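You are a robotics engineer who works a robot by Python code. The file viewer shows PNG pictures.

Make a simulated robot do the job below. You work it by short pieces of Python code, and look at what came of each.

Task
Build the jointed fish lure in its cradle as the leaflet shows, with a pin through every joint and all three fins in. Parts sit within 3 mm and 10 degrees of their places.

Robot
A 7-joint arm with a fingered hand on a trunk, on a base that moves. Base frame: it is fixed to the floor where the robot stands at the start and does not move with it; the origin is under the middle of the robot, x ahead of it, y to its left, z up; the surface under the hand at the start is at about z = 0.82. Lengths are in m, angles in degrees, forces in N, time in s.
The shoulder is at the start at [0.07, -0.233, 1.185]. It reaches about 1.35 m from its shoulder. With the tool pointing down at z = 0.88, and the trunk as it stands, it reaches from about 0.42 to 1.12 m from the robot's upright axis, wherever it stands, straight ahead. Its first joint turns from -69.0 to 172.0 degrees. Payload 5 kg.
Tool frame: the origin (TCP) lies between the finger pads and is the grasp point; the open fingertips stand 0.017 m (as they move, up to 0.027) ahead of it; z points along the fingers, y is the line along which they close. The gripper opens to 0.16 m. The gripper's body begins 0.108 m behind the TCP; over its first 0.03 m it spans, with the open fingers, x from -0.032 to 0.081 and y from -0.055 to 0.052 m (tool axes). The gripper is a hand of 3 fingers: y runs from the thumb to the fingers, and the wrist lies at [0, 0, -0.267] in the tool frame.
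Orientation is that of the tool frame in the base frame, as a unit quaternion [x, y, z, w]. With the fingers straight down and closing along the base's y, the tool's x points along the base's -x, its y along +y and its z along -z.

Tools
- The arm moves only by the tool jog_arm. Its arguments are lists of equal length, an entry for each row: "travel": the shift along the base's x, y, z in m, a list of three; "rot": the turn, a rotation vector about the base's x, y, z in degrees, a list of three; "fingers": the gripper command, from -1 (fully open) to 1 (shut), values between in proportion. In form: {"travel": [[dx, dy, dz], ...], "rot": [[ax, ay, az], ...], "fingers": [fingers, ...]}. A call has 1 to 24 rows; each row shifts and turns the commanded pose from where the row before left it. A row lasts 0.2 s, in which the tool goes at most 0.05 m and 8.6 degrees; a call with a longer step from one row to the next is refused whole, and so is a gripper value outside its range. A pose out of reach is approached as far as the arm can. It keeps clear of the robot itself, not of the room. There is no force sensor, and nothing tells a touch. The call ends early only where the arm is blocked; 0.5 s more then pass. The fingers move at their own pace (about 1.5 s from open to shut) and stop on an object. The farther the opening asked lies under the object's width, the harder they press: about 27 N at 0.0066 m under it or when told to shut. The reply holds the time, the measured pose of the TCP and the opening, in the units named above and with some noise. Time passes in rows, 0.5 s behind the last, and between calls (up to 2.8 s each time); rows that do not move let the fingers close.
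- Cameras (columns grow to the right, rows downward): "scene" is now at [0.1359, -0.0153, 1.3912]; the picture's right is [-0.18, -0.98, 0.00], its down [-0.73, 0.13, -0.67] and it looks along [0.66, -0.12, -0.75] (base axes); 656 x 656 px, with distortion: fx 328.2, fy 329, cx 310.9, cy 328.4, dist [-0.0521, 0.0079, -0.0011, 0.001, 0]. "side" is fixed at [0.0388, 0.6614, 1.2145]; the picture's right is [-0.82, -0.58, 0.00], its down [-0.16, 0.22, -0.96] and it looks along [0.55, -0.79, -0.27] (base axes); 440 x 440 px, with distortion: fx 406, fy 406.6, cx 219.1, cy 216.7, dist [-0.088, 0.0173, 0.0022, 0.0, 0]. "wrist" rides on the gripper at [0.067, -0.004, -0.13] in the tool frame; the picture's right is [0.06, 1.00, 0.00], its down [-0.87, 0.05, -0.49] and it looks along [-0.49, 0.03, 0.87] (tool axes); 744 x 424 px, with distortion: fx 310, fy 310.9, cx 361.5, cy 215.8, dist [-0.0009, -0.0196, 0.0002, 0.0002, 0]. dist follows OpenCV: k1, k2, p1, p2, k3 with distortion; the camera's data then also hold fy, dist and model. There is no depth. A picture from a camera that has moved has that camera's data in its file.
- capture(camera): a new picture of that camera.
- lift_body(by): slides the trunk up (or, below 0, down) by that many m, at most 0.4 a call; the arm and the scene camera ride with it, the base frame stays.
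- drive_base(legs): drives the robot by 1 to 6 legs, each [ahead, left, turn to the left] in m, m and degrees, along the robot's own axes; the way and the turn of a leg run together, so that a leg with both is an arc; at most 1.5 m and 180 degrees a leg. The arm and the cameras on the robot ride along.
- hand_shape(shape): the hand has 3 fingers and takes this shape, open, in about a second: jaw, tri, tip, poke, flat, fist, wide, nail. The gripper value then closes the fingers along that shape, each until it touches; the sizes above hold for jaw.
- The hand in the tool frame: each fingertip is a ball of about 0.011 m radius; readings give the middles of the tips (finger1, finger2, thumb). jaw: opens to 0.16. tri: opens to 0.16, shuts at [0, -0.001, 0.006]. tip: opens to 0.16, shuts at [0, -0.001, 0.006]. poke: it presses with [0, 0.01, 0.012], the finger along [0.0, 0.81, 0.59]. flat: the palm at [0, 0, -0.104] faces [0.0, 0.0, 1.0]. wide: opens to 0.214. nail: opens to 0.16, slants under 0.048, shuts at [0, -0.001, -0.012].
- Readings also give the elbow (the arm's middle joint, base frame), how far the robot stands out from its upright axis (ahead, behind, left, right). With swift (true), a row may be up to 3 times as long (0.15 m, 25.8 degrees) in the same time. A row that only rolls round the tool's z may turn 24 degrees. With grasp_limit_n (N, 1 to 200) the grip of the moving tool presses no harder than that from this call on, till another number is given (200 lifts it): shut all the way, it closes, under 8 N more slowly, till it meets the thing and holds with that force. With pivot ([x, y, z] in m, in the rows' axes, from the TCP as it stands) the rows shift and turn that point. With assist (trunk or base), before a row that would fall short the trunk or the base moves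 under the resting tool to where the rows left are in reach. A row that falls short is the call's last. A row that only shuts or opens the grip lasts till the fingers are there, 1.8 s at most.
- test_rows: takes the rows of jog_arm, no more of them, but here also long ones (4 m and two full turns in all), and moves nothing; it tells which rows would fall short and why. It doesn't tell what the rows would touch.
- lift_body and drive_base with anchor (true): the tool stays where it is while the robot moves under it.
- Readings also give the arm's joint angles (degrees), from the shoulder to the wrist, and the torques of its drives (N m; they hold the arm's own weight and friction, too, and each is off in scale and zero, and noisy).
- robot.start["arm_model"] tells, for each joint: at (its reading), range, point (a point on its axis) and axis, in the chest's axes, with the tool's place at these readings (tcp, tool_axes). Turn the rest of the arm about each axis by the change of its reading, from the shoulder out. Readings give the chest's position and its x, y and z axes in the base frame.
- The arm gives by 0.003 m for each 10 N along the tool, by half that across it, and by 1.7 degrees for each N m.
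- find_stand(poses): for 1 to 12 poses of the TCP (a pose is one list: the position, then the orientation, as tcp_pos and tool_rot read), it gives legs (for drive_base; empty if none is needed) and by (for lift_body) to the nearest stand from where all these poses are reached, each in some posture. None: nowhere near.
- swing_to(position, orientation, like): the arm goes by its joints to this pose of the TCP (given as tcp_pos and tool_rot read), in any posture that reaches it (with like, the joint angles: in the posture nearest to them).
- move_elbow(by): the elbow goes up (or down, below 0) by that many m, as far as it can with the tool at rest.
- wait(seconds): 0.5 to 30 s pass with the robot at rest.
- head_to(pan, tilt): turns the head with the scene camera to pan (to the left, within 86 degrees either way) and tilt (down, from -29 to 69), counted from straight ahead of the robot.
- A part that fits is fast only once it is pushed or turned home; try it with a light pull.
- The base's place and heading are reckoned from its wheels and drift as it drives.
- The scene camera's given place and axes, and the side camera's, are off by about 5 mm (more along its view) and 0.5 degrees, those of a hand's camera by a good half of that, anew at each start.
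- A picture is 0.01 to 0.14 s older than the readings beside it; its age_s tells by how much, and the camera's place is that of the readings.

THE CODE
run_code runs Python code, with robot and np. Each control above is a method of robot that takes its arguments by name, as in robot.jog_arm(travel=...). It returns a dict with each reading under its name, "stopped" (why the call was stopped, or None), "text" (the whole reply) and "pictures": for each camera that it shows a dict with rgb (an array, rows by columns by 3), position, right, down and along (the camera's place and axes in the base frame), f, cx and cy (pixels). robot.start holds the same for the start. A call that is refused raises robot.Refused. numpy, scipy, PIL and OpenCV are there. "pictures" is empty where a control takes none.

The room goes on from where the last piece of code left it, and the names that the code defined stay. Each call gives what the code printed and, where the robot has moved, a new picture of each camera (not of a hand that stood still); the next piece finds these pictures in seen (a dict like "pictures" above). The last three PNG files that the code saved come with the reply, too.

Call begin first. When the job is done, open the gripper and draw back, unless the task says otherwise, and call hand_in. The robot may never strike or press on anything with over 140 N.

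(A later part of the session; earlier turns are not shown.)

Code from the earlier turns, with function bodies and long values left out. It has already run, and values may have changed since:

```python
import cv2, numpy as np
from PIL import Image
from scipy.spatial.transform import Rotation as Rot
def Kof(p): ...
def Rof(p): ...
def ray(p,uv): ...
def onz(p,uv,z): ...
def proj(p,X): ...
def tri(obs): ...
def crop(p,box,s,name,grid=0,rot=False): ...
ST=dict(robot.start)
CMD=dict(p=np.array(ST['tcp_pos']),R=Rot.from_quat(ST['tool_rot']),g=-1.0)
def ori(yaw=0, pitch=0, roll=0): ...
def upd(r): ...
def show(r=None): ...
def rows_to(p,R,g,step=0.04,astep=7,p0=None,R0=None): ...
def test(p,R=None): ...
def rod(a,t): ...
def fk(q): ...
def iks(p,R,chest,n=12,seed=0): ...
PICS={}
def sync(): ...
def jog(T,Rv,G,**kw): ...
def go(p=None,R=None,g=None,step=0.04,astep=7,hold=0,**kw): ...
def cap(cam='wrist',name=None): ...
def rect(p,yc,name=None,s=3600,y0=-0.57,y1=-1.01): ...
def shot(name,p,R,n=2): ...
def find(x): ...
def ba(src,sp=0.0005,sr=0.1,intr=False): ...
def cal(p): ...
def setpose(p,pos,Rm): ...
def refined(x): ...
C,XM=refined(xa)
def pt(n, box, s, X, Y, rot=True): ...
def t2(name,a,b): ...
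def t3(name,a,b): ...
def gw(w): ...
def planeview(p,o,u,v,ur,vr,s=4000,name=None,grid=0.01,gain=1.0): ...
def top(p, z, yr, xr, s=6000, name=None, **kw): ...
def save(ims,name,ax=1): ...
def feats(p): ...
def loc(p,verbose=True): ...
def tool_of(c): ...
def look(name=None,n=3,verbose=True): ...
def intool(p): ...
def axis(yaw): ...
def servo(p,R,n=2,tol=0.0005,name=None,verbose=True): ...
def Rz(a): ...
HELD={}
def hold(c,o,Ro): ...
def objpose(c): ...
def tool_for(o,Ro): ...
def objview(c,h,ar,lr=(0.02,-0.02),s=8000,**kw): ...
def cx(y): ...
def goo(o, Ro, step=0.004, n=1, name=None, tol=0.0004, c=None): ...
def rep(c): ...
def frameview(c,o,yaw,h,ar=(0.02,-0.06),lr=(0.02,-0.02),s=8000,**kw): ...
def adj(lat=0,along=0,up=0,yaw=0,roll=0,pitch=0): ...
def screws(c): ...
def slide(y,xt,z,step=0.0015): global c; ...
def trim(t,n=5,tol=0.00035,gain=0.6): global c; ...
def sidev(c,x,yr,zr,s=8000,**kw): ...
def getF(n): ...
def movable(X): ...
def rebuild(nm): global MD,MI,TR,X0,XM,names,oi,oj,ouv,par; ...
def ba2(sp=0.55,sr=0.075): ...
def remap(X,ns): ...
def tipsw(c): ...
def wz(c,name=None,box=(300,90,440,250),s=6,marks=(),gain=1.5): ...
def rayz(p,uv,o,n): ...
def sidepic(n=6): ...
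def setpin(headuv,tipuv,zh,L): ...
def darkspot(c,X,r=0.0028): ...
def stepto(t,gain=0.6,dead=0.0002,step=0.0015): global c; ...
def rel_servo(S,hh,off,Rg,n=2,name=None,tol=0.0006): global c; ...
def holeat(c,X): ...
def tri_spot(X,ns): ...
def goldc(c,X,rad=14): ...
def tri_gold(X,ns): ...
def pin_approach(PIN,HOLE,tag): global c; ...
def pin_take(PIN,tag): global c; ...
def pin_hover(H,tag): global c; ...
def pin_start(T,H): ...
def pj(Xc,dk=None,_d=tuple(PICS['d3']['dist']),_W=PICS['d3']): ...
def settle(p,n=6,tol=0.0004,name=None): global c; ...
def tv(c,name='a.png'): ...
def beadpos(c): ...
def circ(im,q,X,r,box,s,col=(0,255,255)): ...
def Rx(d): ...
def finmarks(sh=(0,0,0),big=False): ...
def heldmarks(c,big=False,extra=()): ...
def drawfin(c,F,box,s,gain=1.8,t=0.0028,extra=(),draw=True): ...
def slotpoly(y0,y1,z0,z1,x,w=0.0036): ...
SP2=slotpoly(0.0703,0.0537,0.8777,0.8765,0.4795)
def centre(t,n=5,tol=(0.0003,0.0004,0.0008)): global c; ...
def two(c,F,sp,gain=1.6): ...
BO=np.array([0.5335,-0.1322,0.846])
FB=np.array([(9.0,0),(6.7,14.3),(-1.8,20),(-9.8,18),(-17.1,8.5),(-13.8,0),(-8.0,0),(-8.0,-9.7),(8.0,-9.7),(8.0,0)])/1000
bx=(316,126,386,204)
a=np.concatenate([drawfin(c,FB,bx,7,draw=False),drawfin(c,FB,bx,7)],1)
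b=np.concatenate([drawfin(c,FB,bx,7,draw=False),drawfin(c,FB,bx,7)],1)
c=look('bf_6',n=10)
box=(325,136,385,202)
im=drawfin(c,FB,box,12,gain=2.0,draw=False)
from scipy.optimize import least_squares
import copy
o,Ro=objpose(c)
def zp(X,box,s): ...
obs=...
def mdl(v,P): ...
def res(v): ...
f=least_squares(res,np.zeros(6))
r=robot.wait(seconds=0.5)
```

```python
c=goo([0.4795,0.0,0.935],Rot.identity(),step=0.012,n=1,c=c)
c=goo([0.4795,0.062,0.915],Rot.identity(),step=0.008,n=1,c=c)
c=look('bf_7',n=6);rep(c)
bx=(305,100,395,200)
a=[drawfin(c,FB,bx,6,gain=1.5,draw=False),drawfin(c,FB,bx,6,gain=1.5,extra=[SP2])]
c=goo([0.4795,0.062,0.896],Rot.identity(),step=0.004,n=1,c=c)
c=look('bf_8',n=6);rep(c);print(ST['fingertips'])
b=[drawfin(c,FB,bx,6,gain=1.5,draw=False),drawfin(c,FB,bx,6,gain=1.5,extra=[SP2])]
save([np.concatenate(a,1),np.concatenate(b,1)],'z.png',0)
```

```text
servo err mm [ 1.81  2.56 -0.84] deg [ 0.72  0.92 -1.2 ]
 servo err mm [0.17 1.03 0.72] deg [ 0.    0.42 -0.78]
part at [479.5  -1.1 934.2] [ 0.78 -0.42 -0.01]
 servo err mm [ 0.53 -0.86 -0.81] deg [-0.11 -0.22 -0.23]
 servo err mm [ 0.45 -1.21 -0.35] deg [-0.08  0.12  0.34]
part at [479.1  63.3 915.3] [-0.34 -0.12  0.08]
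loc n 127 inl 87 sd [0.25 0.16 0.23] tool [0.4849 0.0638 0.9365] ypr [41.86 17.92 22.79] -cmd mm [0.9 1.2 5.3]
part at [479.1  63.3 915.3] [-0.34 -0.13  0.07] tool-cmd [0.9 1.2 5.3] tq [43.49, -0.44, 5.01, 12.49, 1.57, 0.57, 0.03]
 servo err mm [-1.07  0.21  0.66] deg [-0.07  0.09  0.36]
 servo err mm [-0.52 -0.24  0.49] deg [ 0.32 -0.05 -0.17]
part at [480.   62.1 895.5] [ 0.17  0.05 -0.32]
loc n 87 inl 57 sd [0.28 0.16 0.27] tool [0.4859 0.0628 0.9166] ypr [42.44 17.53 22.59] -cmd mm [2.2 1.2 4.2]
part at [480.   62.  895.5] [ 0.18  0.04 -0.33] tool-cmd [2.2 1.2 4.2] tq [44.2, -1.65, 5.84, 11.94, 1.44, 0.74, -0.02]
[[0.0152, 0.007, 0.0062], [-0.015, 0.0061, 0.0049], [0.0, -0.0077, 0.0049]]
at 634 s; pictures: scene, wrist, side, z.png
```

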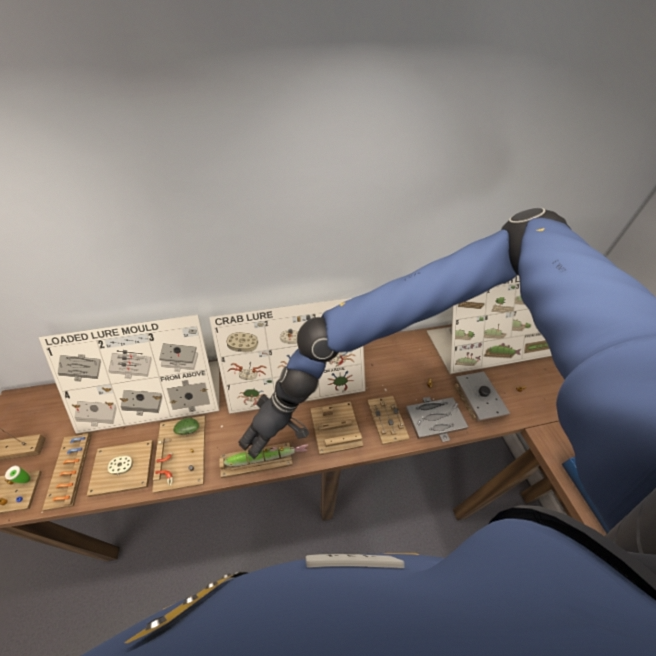

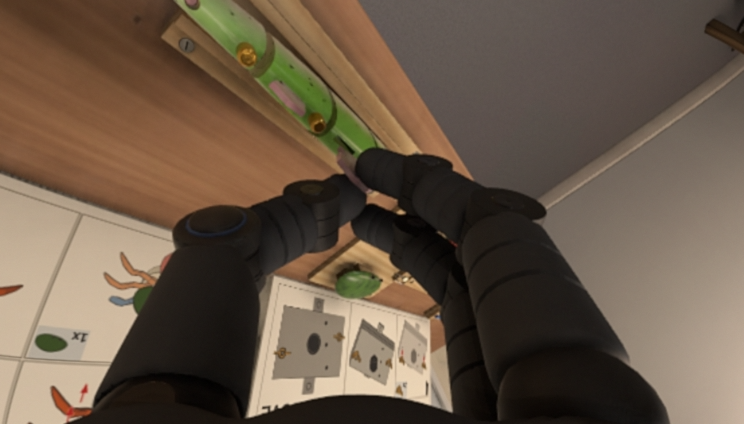

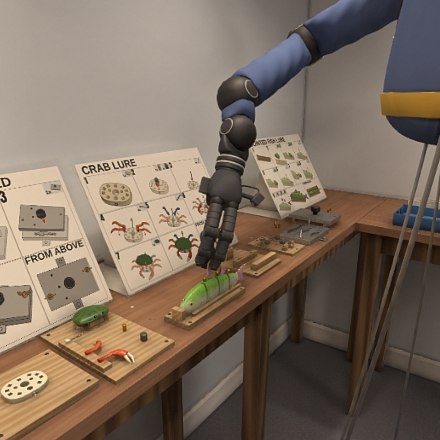

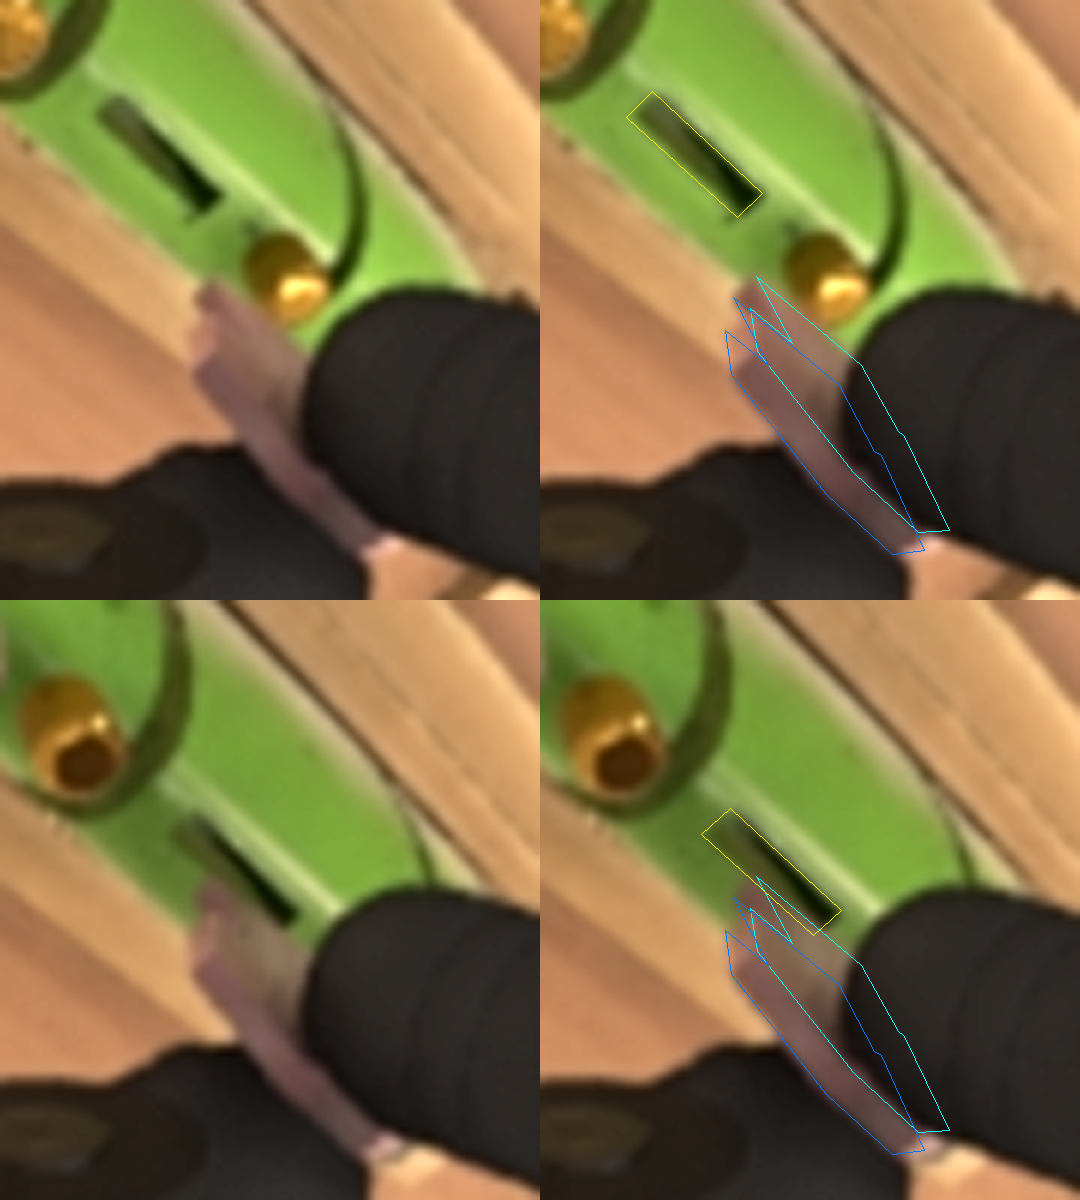

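```python
bx=(320,124,388,202)
stepto([0.4795,0.062,0.891],gain=0.7)
centre([0.4795,0.062,0.8893])
c=look('bf_9',n=6);rep(c)
save([two(c,FB,SP2,1.8)],'z.png')
```

```text
part at [479.9  61.1 891.7] [ 0.21 -0.01 -0.32] tool-cmd [2.4 0.2 4.9] tq [44.25, -0.87, 5.4, 13.94, 1.35, 0.74, -0.08]
part at [479.3  62.3 889.3] [ 0.22  0.05 -0.33] tool-cmd [2.1 0.9 4.9] tq [43.16, -1.52, 4.58, 13.17, 1.64, 0.75, -0.11]
loc n 76 inl 44 sd [0.31 0.17 0.28] tool [0.4853 0.0631 0.9105] ypr [42.47 17.52 22.61] -cmd mm [2.1 0.9 5. ]
part at [479.3  62.4 889.4] [ 0.21  0.05 -0.32] tool-cmd [2.1 0.9 5. ] tq [43.16, -1.52, 4.58, 13.17, 1.64, 0.75, -0.11]
at 635 s; pictures: scene, wrist, side, z.png
```

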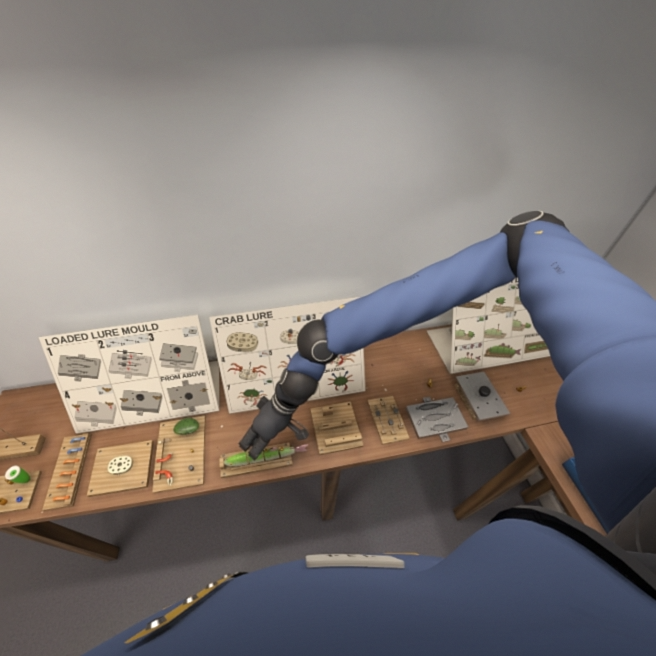

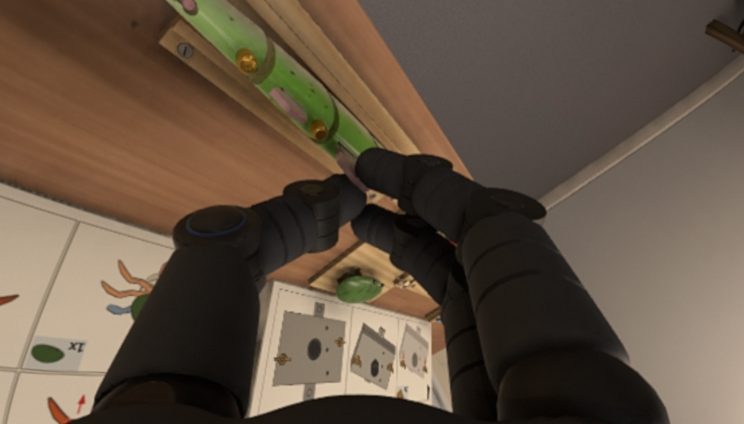

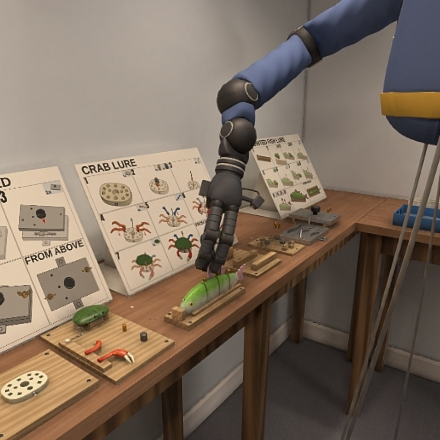

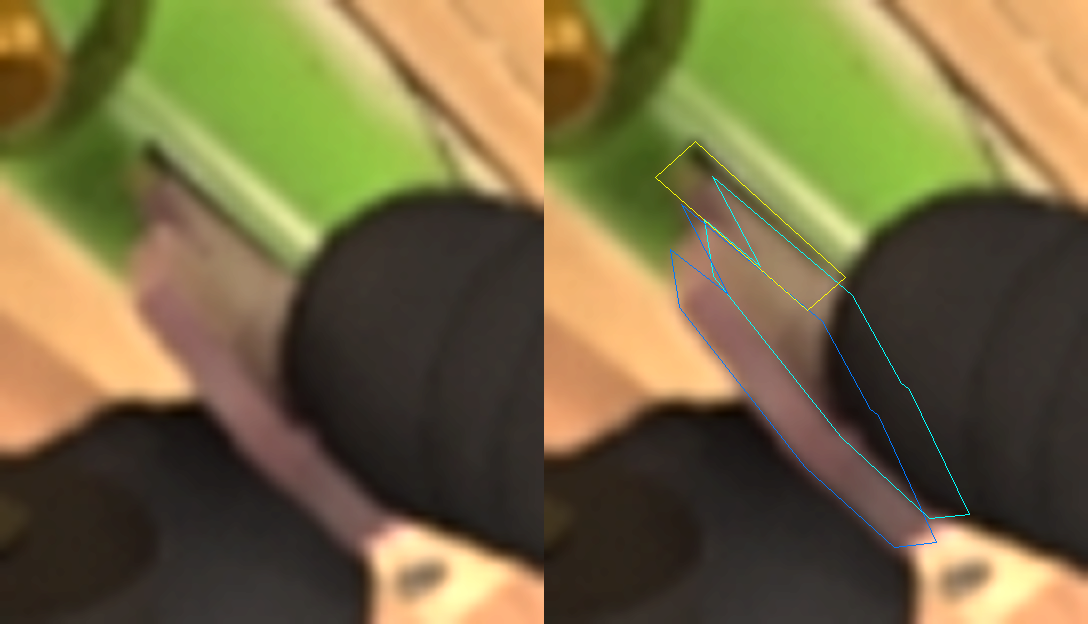

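```python
ims=[]
for z in [0.8875,0.886,0.8845]:
    stepto([0.4795,0.062,z],gain=0.5)
    ims.append(drawfin(c,FB,bx,6,gain=1.8,extra=[SP2]))
    if ST['joint torques'][0]<40.5: print('contact?');break
c=look('bf_10',n=5);rep(c)
save(ims,'a.png')
save([two(c,FB,SP2,1.8)],'z.png')
```

```text
part at [479.5  62.6 888.5] [ 0.16  0.1  -0.33] tool-cmd [2.4 1.3 5.9] tq [43.17, -0.24, 4.56, 12.52, 1.4, 0.68, -0.05]
part at [478.6  62.  885.9] [ 0.1   0.06 -0.37] tool-cmd [1.5 1.1 5.8] tq [43.23, -1.82, 4.72, 13.35, 1.35, 0.94, 0.15]
part at [479.   62.  883.3] [ 0.2  -0.04 -0.32] tool-cmd [1.4 1.1 4.7] tq [42.73, -1.35, 5.73, 12.37, 1.45, 0.8, -0.14]
loc n 71 inl 40 sd [0.31 0.17 0.28] tool [0.4849 0.0628 0.9045] ypr [42.47 17.6  22.55] -cmd mm [1.4 1.1 4.7]
part at [479.   62.  883.3] [ 0.2  -0.04 -0.31] tool-cmd [1.4 1.1 4.7] tq [42.73, -1.35, 5.73, 12.37, 1.45, 0.8, -0.14]
at 637 s; pictures: scene, wrist, side, a.png, z.png
```

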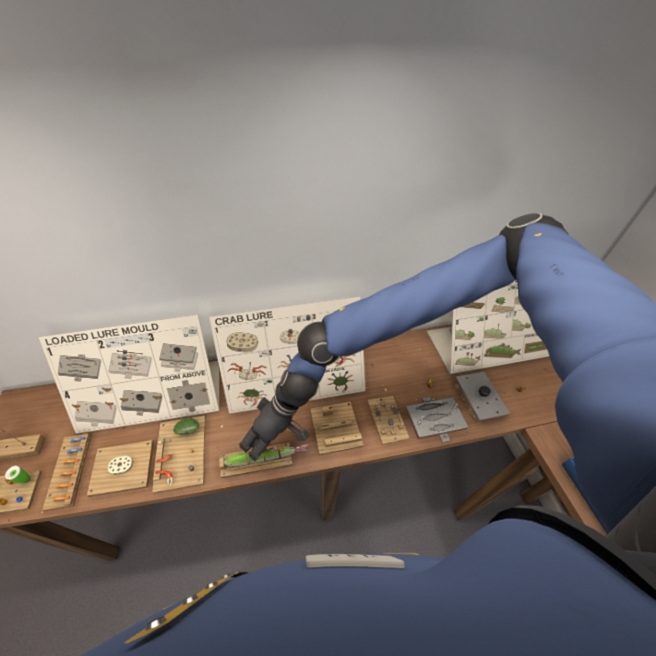

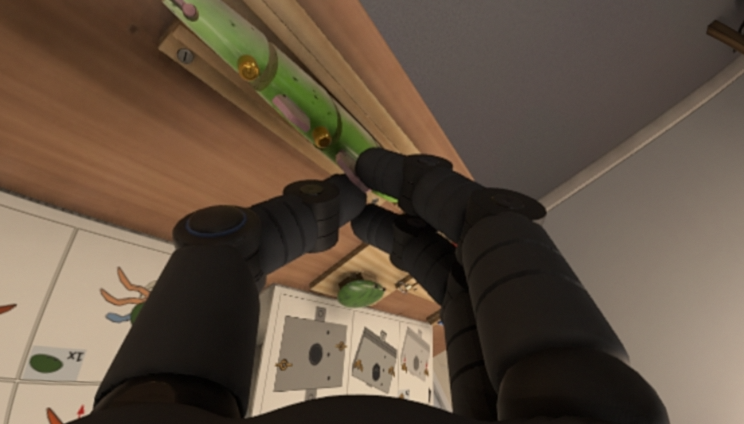

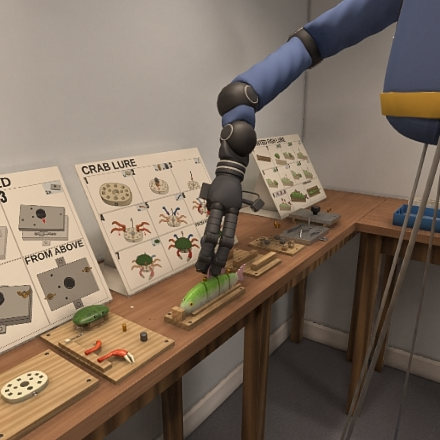

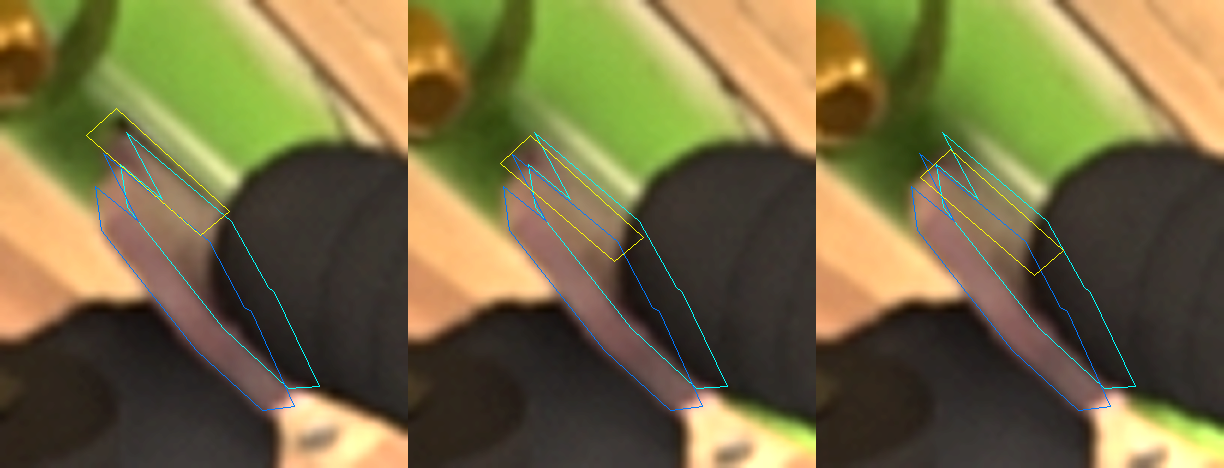

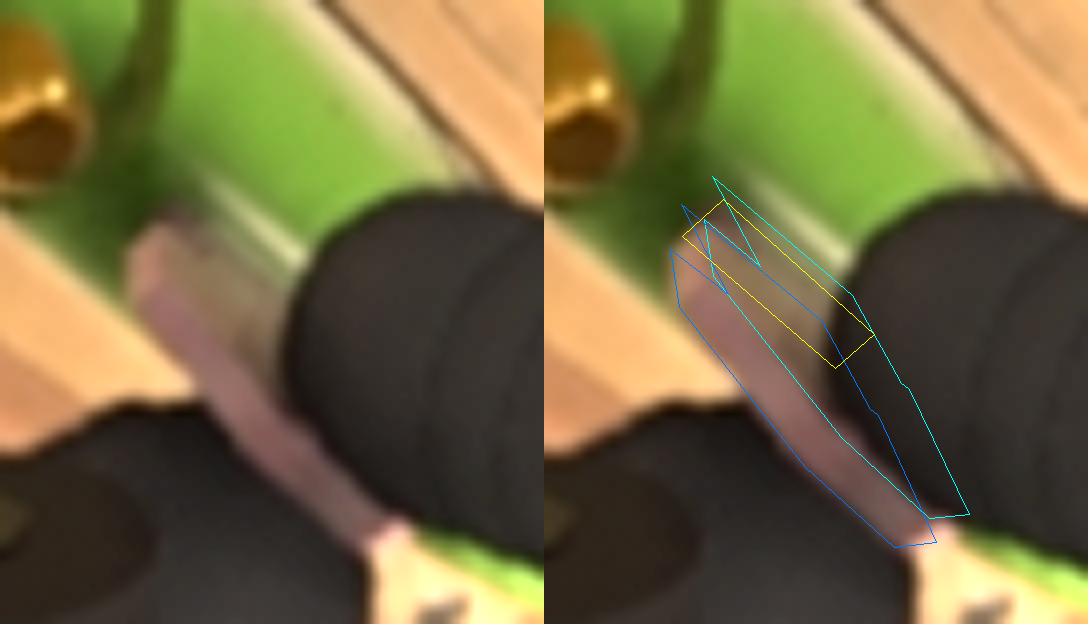

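```python
ims=[]
for z in [0.8818,0.8803,0.8788]:
    stepto([0.4795,0.062,z],gain=0.5)
    ims.append(drawfin(c,FB,bx,6,gain=1.8,extra=[SP2]))
    if ST['joint torques'][0]<40.5: print('contact?');break
c=look('bf_11',n=5);rep(c);print(tipsw(c))
save(ims,'a.png')
save([two(c,FB,SP2,1.8)],'z.png')
```

```text
part at [479.3  62.3 882.1] [ 0.21  0.01 -0.33] tool-cmd [1.4 1.3 5. ] tq [44.09, -1.76, 6.45, 11.76, 1.4, 0.92, 0.08]
part at [480.1  62.5 879.8] [ 0.22  0.09 -0.2 ] tool-cmd [2.2 1.6 4.5] tq [44.12, 0.85, 5.5, 11.25, 1.42, 0.91, -0.03]
part at [480.2  62.5 879.9] [ 0.22  0.09 -0.19] tool-cmd [2.5 1.8 5.5] tq [43.45, -1.44, 5.54, 12.48, 1.37, 0.82, -0.11]
loc n 70 inl 37 sd [0.31 0.17 0.28] tool [0.4862 0.0631 0.901 ] ypr [42.46 17.58 22.74] -cmd mm [2.6 1.8 5.5]
part at [480.2  62.4 879.8] [ 0.24  0.09 -0.19] tool-cmd [2.6 1.8 5.5] tq [43.45, -1.44, 5.54, 12.48, 1.37, 0.82, -0.11]
[[0.4702 0.0605 0.8935]
 [0.4922 0.0788 0.9034]
 [0.4914 0.0608 0.8938]]
at 640 s; pictures: scene, wrist, side, a.png, z.png
```

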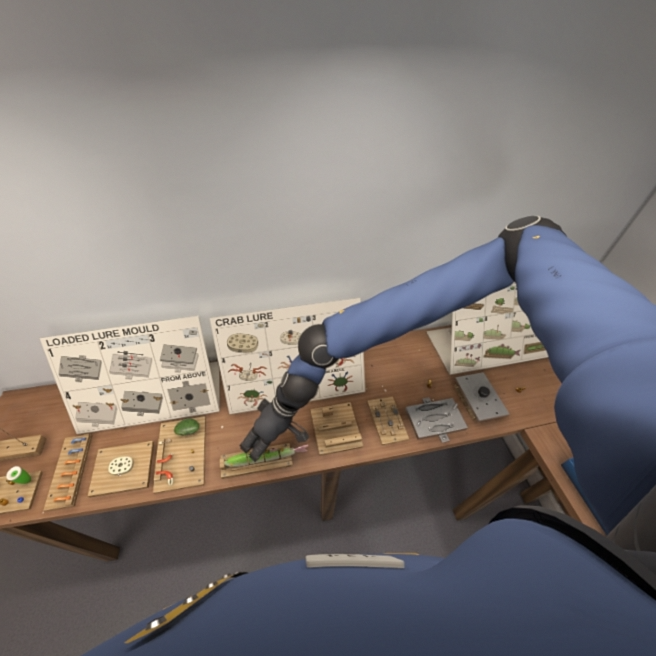

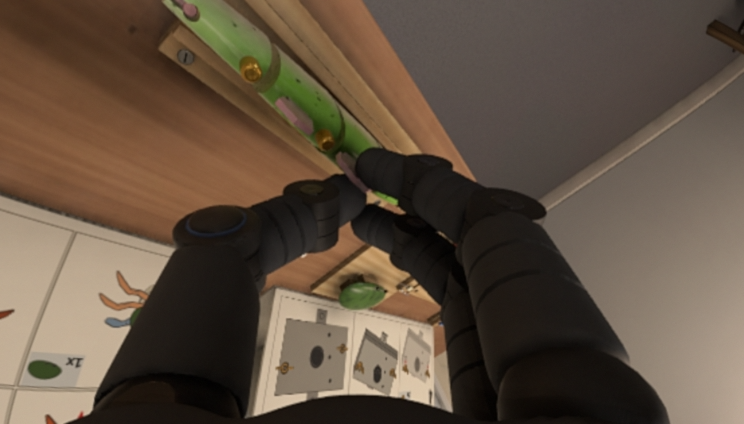

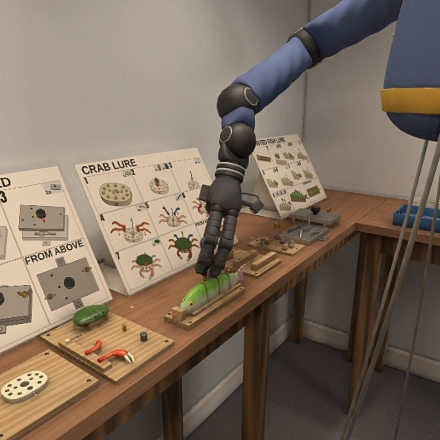

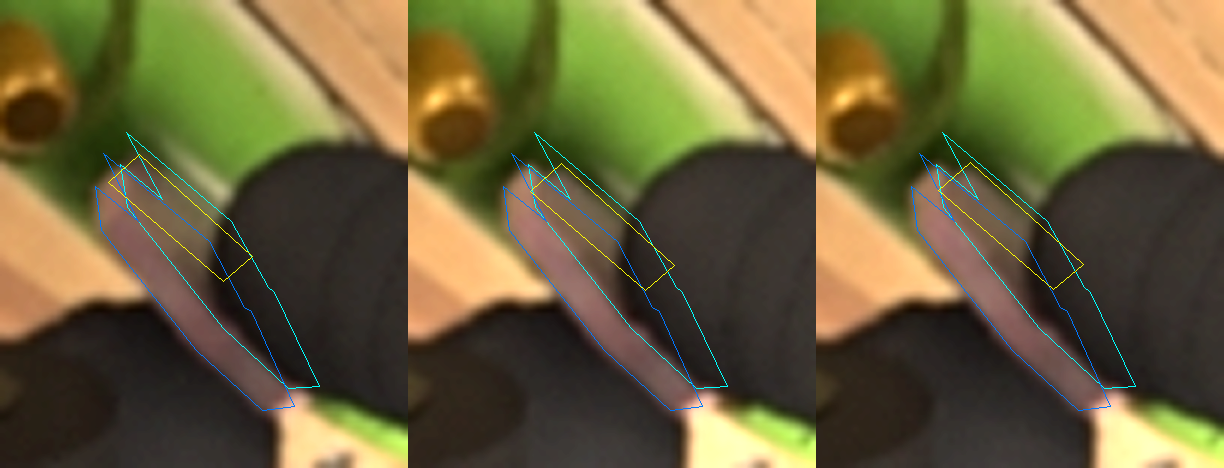

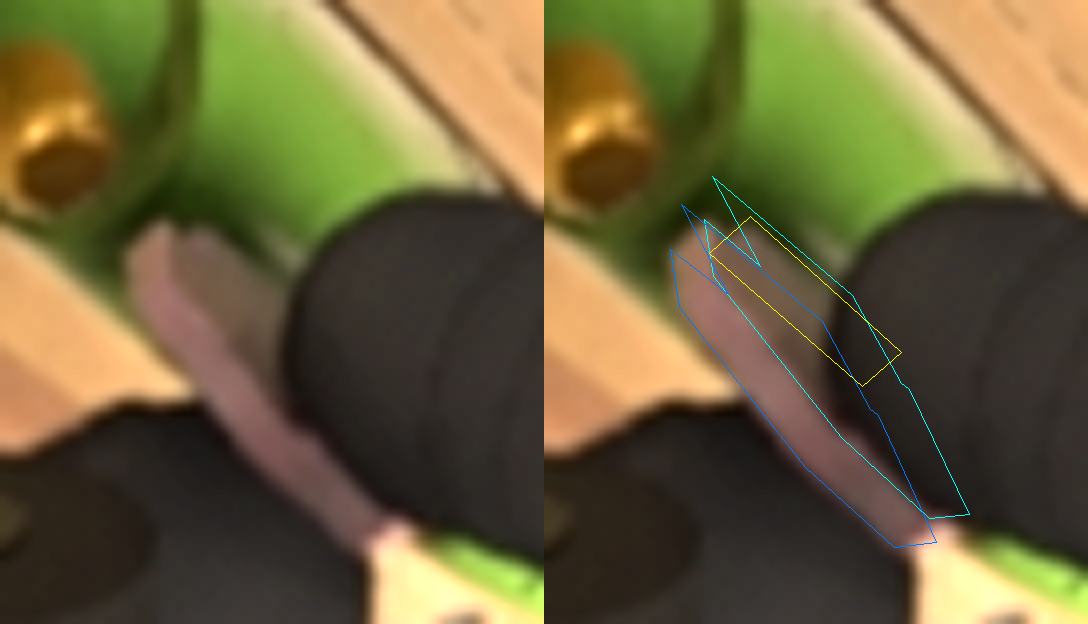

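```python
ims=[]
for z in [0.8786,0.8775]:
    stepto([0.4795,0.062,z],gain=0.5)
    ims.append(drawfin(c,FB,bx,6,gain=1.8,extra=[SP2]))
    if ST['joint torques'][0]<40.5: print('contact?');break
c=look('bf_12',n=5);rep(c);print(tipsw(c))
save(ims,'a.png')
save([two(c,FB,SP2,1.8)],'z.png')
```

```text
part at [479.8  61.6 878.9] [ 0.21  0.04 -0.2 ] tool-cmd [2.5 1.2 5.8] tq [42.88, -0.74, 4.65, 12.25, 1.39, 0.85, -0.05]
part at [479.6  62.1 877.9] [ 0.27  0.06 -0.15] tool-cmd [2.4 1.4 6.2] tq [41.1, -1.33, 4.02, 11.19, 1.0, 0.77, -0.21]
loc n 68 inl 38 sd [0.31 0.17 0.28] tool [0.4855 0.0628 0.899 ] ypr [42.47 17.64 22.75] -cmd mm [2.4 1.5 6.2]
part at [479.6  62.1 877.9] [ 0.25  0.06 -0.15] tool-cmd [2.4 1.5 6.2] tq [41.1, -1.33, 4.02, 11.19, 1.0, 0.77, -0.21]
[[0.4695 0.0602 0.8915]
 [0.4915 0.0784 0.9015]
 [0.4917 0.0605 0.8926]]
at 641 s; pictures: scene, wrist, side, a.png, z.png
```

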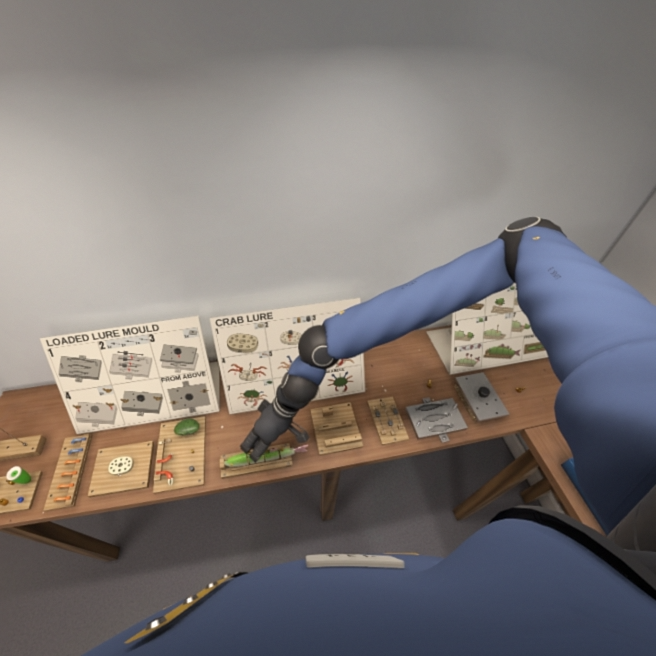

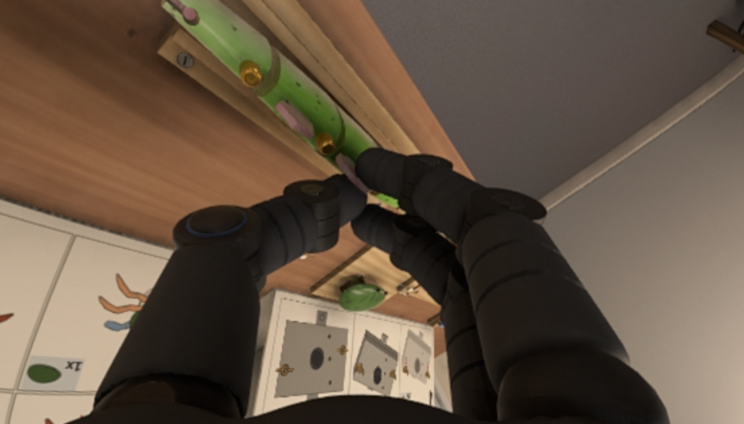

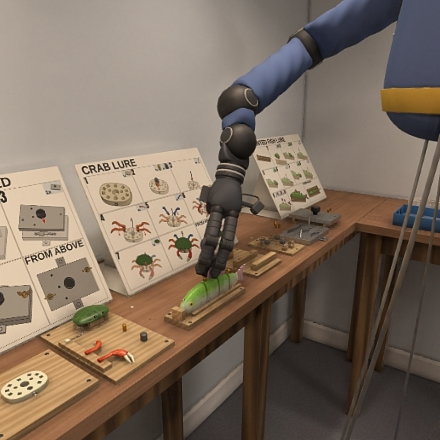

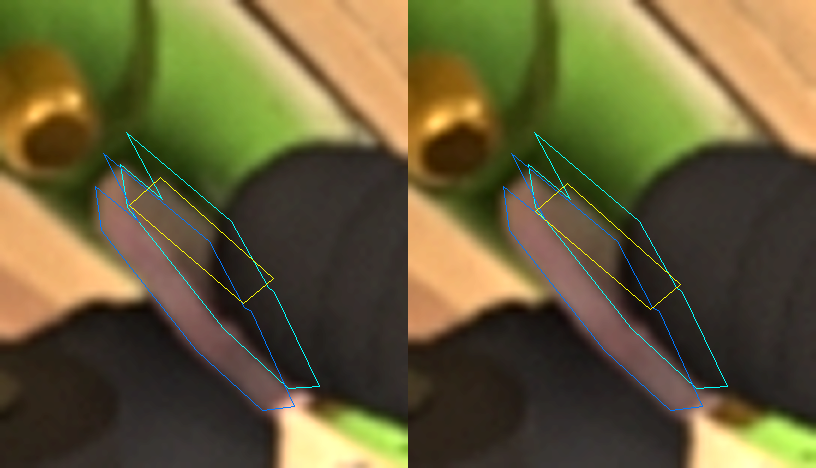

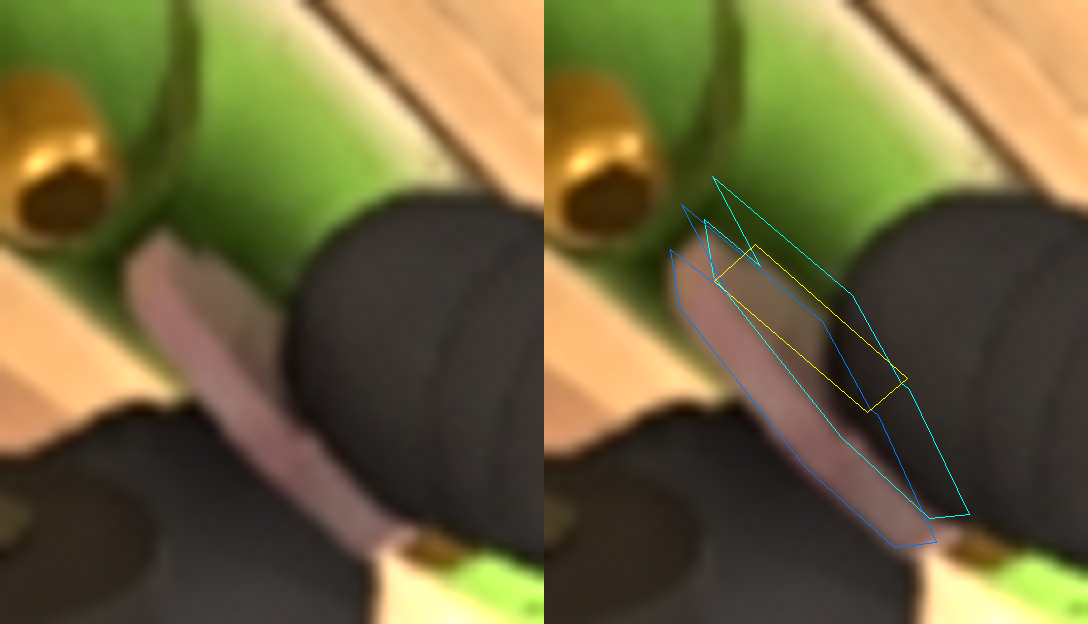

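```python
go(g=gw(0.008),hold=4)
c=look('bf_13',n=3);print(tipsw(c),ST['joint torques'])
go(CMD['p']+[0,0,0.055],step=0.006,hold=1)
go([0.477,0.05,0.945],ori(90,-20),g=gw(0.06),step=0.02,hold=3)
c=look('fin_t',n=6);print(c['position'])
a=top(c,0.872,(0.16,-0.085),(0.4545,0.5045),s=5500,gain=1.3)
Image.fromarray(a).save('a.png')
go([0.485,0.04,0.955],step=0.02,g=-1)
go([0.49,0.025,0.935],ori(0,33),step=0.02,hold=2)
c=look('fin_s',n=6);print(c['position'])
a=sidev(c,0.4795,(0.10,-0.08),(0.82,0.91),s=7000,gain=1.2)
Image.fromarray(a).save('b.png')
```

```text
loc n 63 inl 38 sd [0.3  0.16 0.27] tool [0.4853 0.0627 0.8982] ypr [42.44 17.55 22.77] -cmd mm [2.2 1.3 5.3]
[[0.4635 0.0651 0.8945]
 [0.4853 0.0835 0.9024]
 [0.4959 0.0557 0.8883]] [42.67, -0.92, 5.83, 13.24, 1.34, 0.75, -0.12]
loc n 140 inl 106 sd [0.26 0.21 0.14] tool [0.4791 0.0503 0.9491] ypr [ 90.05 -19.99  -0.51] -cmd mm [2.1 0.3 4.1]
[0.4815 0.0323 1.1004]
loc n 265 inl 166 sd [0.12 0.14 0.2 ] tool [0.4928 0.0271 0.9412] ypr [-0.37 33.05 -0.04] -cmd mm [2.8 2.1 6.2]
[0.361  0.0244 1.0177]
at 652 s; pictures: scene, wrist, side, a.png, b.png
```

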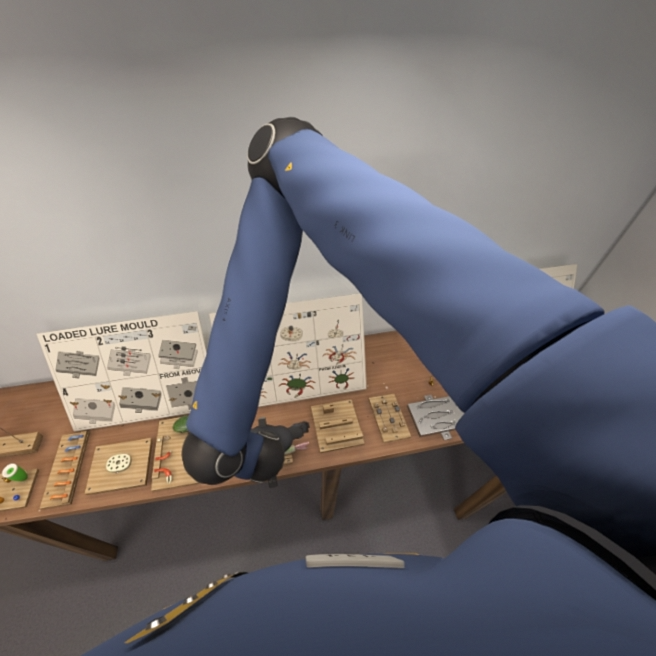

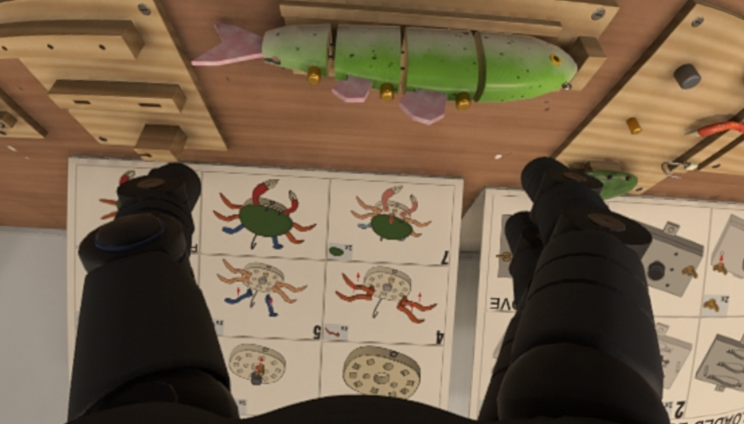

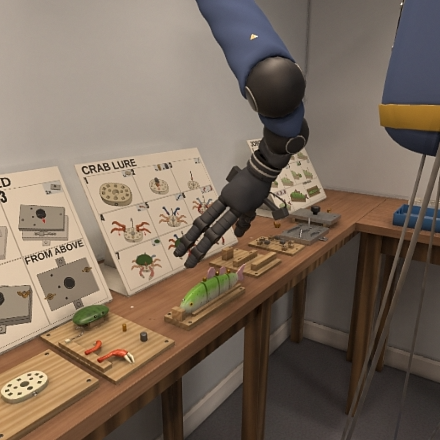

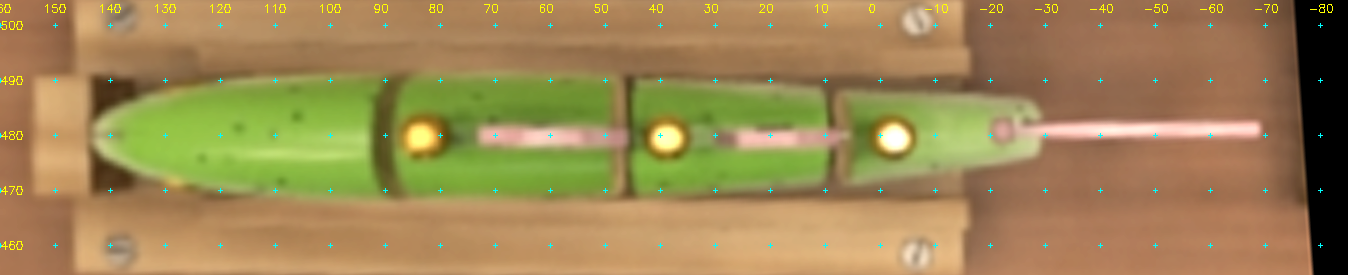

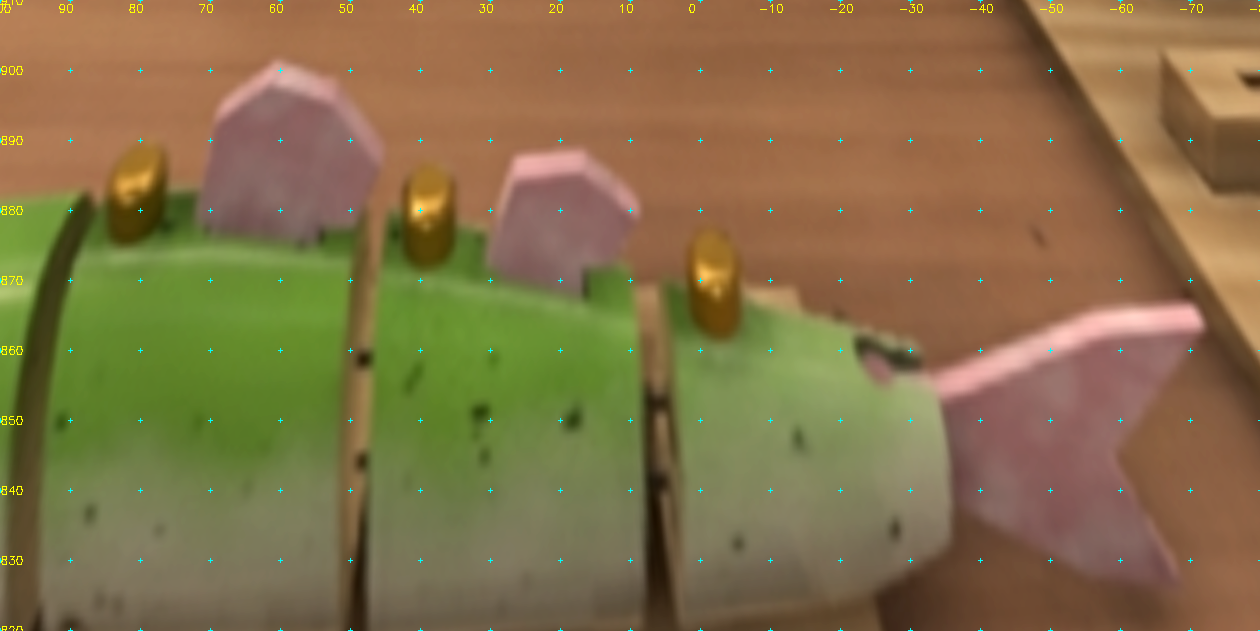

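```python
ks=[k for k in C if isinstance(C[k],dict) and 'position' in C[k] and C[k]['position'][0]<0.40 and abs(C[k]['position'][1]-0.02)<0.08]
print([(k,C[k]['position'].round(3)) for k in ks])
print([k for k in PICS if k not in C])
old=[k for k in ks if k not in('fin_s','sl_c')][-1]
save([sidev(C[k],0.4795,(0.06,-0.045),(0.82,0.885),s=7000,gain=1.3,grid=0.005) for k in (old,'fin_s')],'b.png',0)
```

```text
[('d4', array([0.373, 0.078, 1.004])), ('r3', array([0.36 , 0.059, 1.005])), ('m3', array([0.359, 0.026, 1.006])), ('sl_c', array([0.359, 0.023, 1.012])), ('fin_s', array([0.361, 0.024, 1.018]))]
['leaf1', 'leafb0', 'leafb1', 'leafb2', 'leafc0', 'leafc1', 'leafc2', 'sh_jaw', 'sh_tri', 'sh_tip', 'sh_nail', 'jaw36', 'jaw20']
at 652 s; pictures: b.png
```

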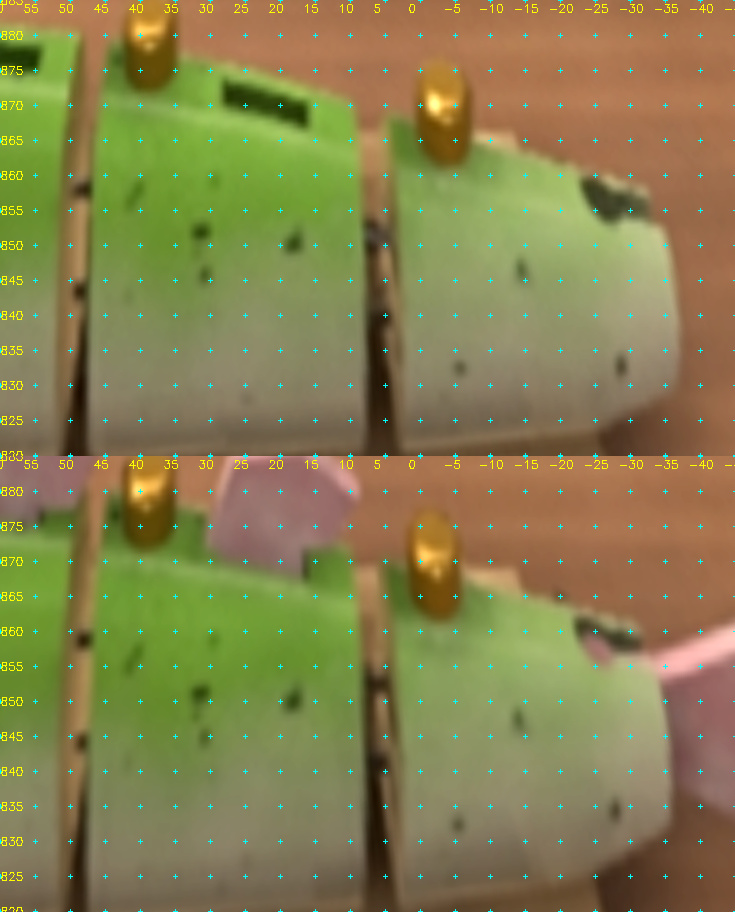

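```python
go([0.485,0.02,0.96],step=0.02)
go([0.47,-0.05,0.93],ori(90,-20,3),g=gw(0.04),step=0.02,hold=3)
c=look('n0');th=tipsw(c)[2];print(tipsw(c))
go(CMD['p']+np.array([0.502,-0.052,0.885])-th,step=0.01,hold=1)
c=look('n1');th=tipsw(c)[2];print(th)
go(CMD['p']+np.array([0.502,-0.052,0.853])-th,step=0.005,hold=1)
c=look('n2',n=4);print(tipsw(c),ST['joint torques'],c['position'])
def tailx(c):
    out=[]
    for y,z in [(-0.0268,0.854),(-0.040,0.857),(-0.068,0.864)]:
        s=20000;im=planeview(c,(0,y,z),(1,0,0),(0,1,0),(0.474,0.487),(-0.0007,0.0007),s,grid=0).astype(float).mean(0)
        w=im[:,0]+im[:,2]*1.5-2*im[:,1] if y>-0.03 else im[:,2]
        w=np.clip(w-(w.min()+0.55*(w.max()-w.min())),0,None);out.append(474+(w*np.arange(len(w))).sum()/w.sum()/s*1000)
    return np.round(out,2)
print(tailx(c))
Image.fromarray(top(c,0.857,(0.02,-0.085),(0.4594,0.5044),s=9000,gain=1.3,grid=0.005)).save('a.png')
```

```text
loc n 86 inl 59 sd [0.27 0.25 0.19] tool [ 0.4714 -0.0495  0.9348] ypr [ 90.12 -19.77   2.73] -cmd mm [1.4 0.5 4.8]
[[ 0.4398 -0.0649  0.9357]
 [ 0.4417 -0.0372  0.9251]
 [ 0.5038 -0.0516  0.9289]]
loc n 103 inl 69 sd [0.23 0.2  0.2 ] tool [ 0.4707 -0.0514  0.8906] ypr [ 90.12 -19.8    2.85] -cmd mm [ 2.5 -1.   4.5]
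[ 0.5032 -0.0535  0.8847]
loc n 81 inl 51 sd [0.23 0.21 0.21] tool [ 0.4689 -0.0485  0.8599] ypr [ 90.07 -19.81   2.79] -cmd mm [1.9 0.4 5.5]
[[ 0.4373 -0.0639  0.8609]
 [ 0.4392 -0.0361  0.8502]
 [ 0.5013 -0.0507  0.854 ]] [47.71, -4.01, 3.6, 8.92, -0.28, 0.65, 0.24] [ 0.4791 -0.0671  1.0108]
[480.94 480.78 481.11]
at 660 s; pictures: scene, wrist, side, a.png
```

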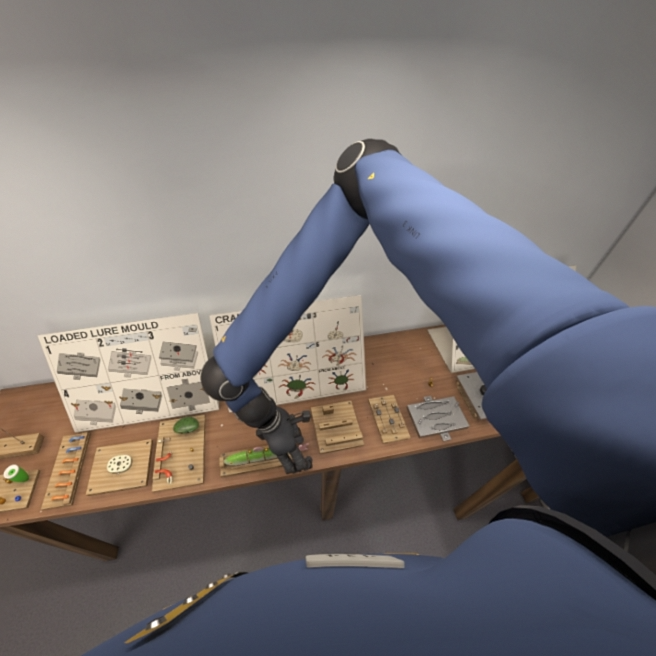

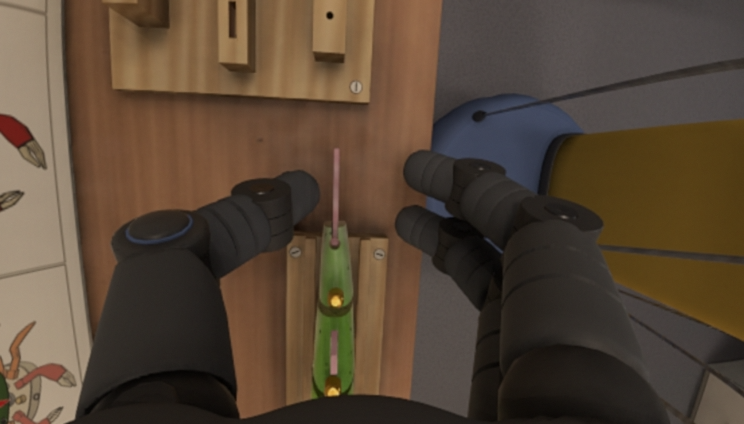

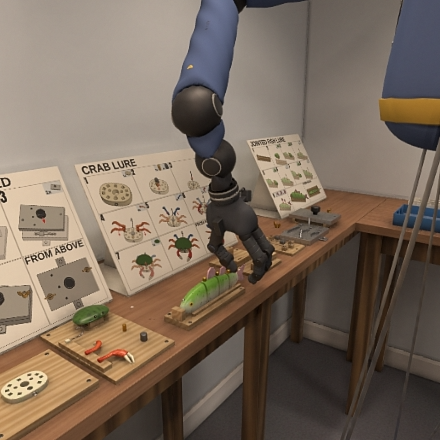

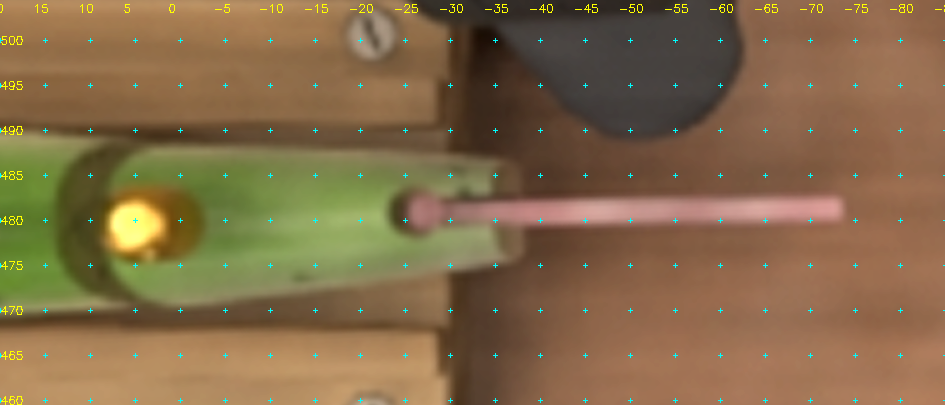

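```python
th=tipsw(c)[2]
go(CMD['p']+np.array([0.496,-0.051,0.852])-th,step=0.0015,hold=1)
for i in range(10):
    c=look(n=3,verbose=False);tx=tailx(c);print(tipsw(c)[2],tx,ST['joint torques'][:2])
    if (tx[1]+tx[2])/2<479.6: break
    go(CMD['p']+[-0.0006,0,0],step=0.0015,hold=1)
go(CMD['p']+[0.008,0,0],step=0.002,hold=1)
c=look('n3',n=5);print(tailx(c))
Image.fromarray(top(c,0.857,(0.02,-0.085),(0.4594,0.5044),s=9000,gain=1.3,grid=0.005)).save('a.png')
```

```text
[ 0.4959 -0.0518  0.8517] [481.07 480.68 480.9 ] [47.23, -4.22]
[ 0.496  -0.0518  0.8516] [481.1  480.74 480.94] [47.14, -4.1]
[ 0.4951 -0.0524  0.8515] [481.15 480.84 481.21] [47.4, -3.24]
[ 0.4941 -0.052   0.8515] [480.79 480.08 479.73] [46.6, -3.86]
[ 0.4931 -0.0523  0.851 ] [480.41 479.42 478.48] [46.88, -2.74]
loc n 83 inl 50 sd [0.21 0.2  0.19] tool [ 0.4689 -0.0488  0.8573] ypr [ 90.07 -19.78   2.75] -cmd mm [1.6 0.4 4.9]
[480.19 479.69 478.87]
at 665 s; pictures: scene, wrist, side, a.png
```

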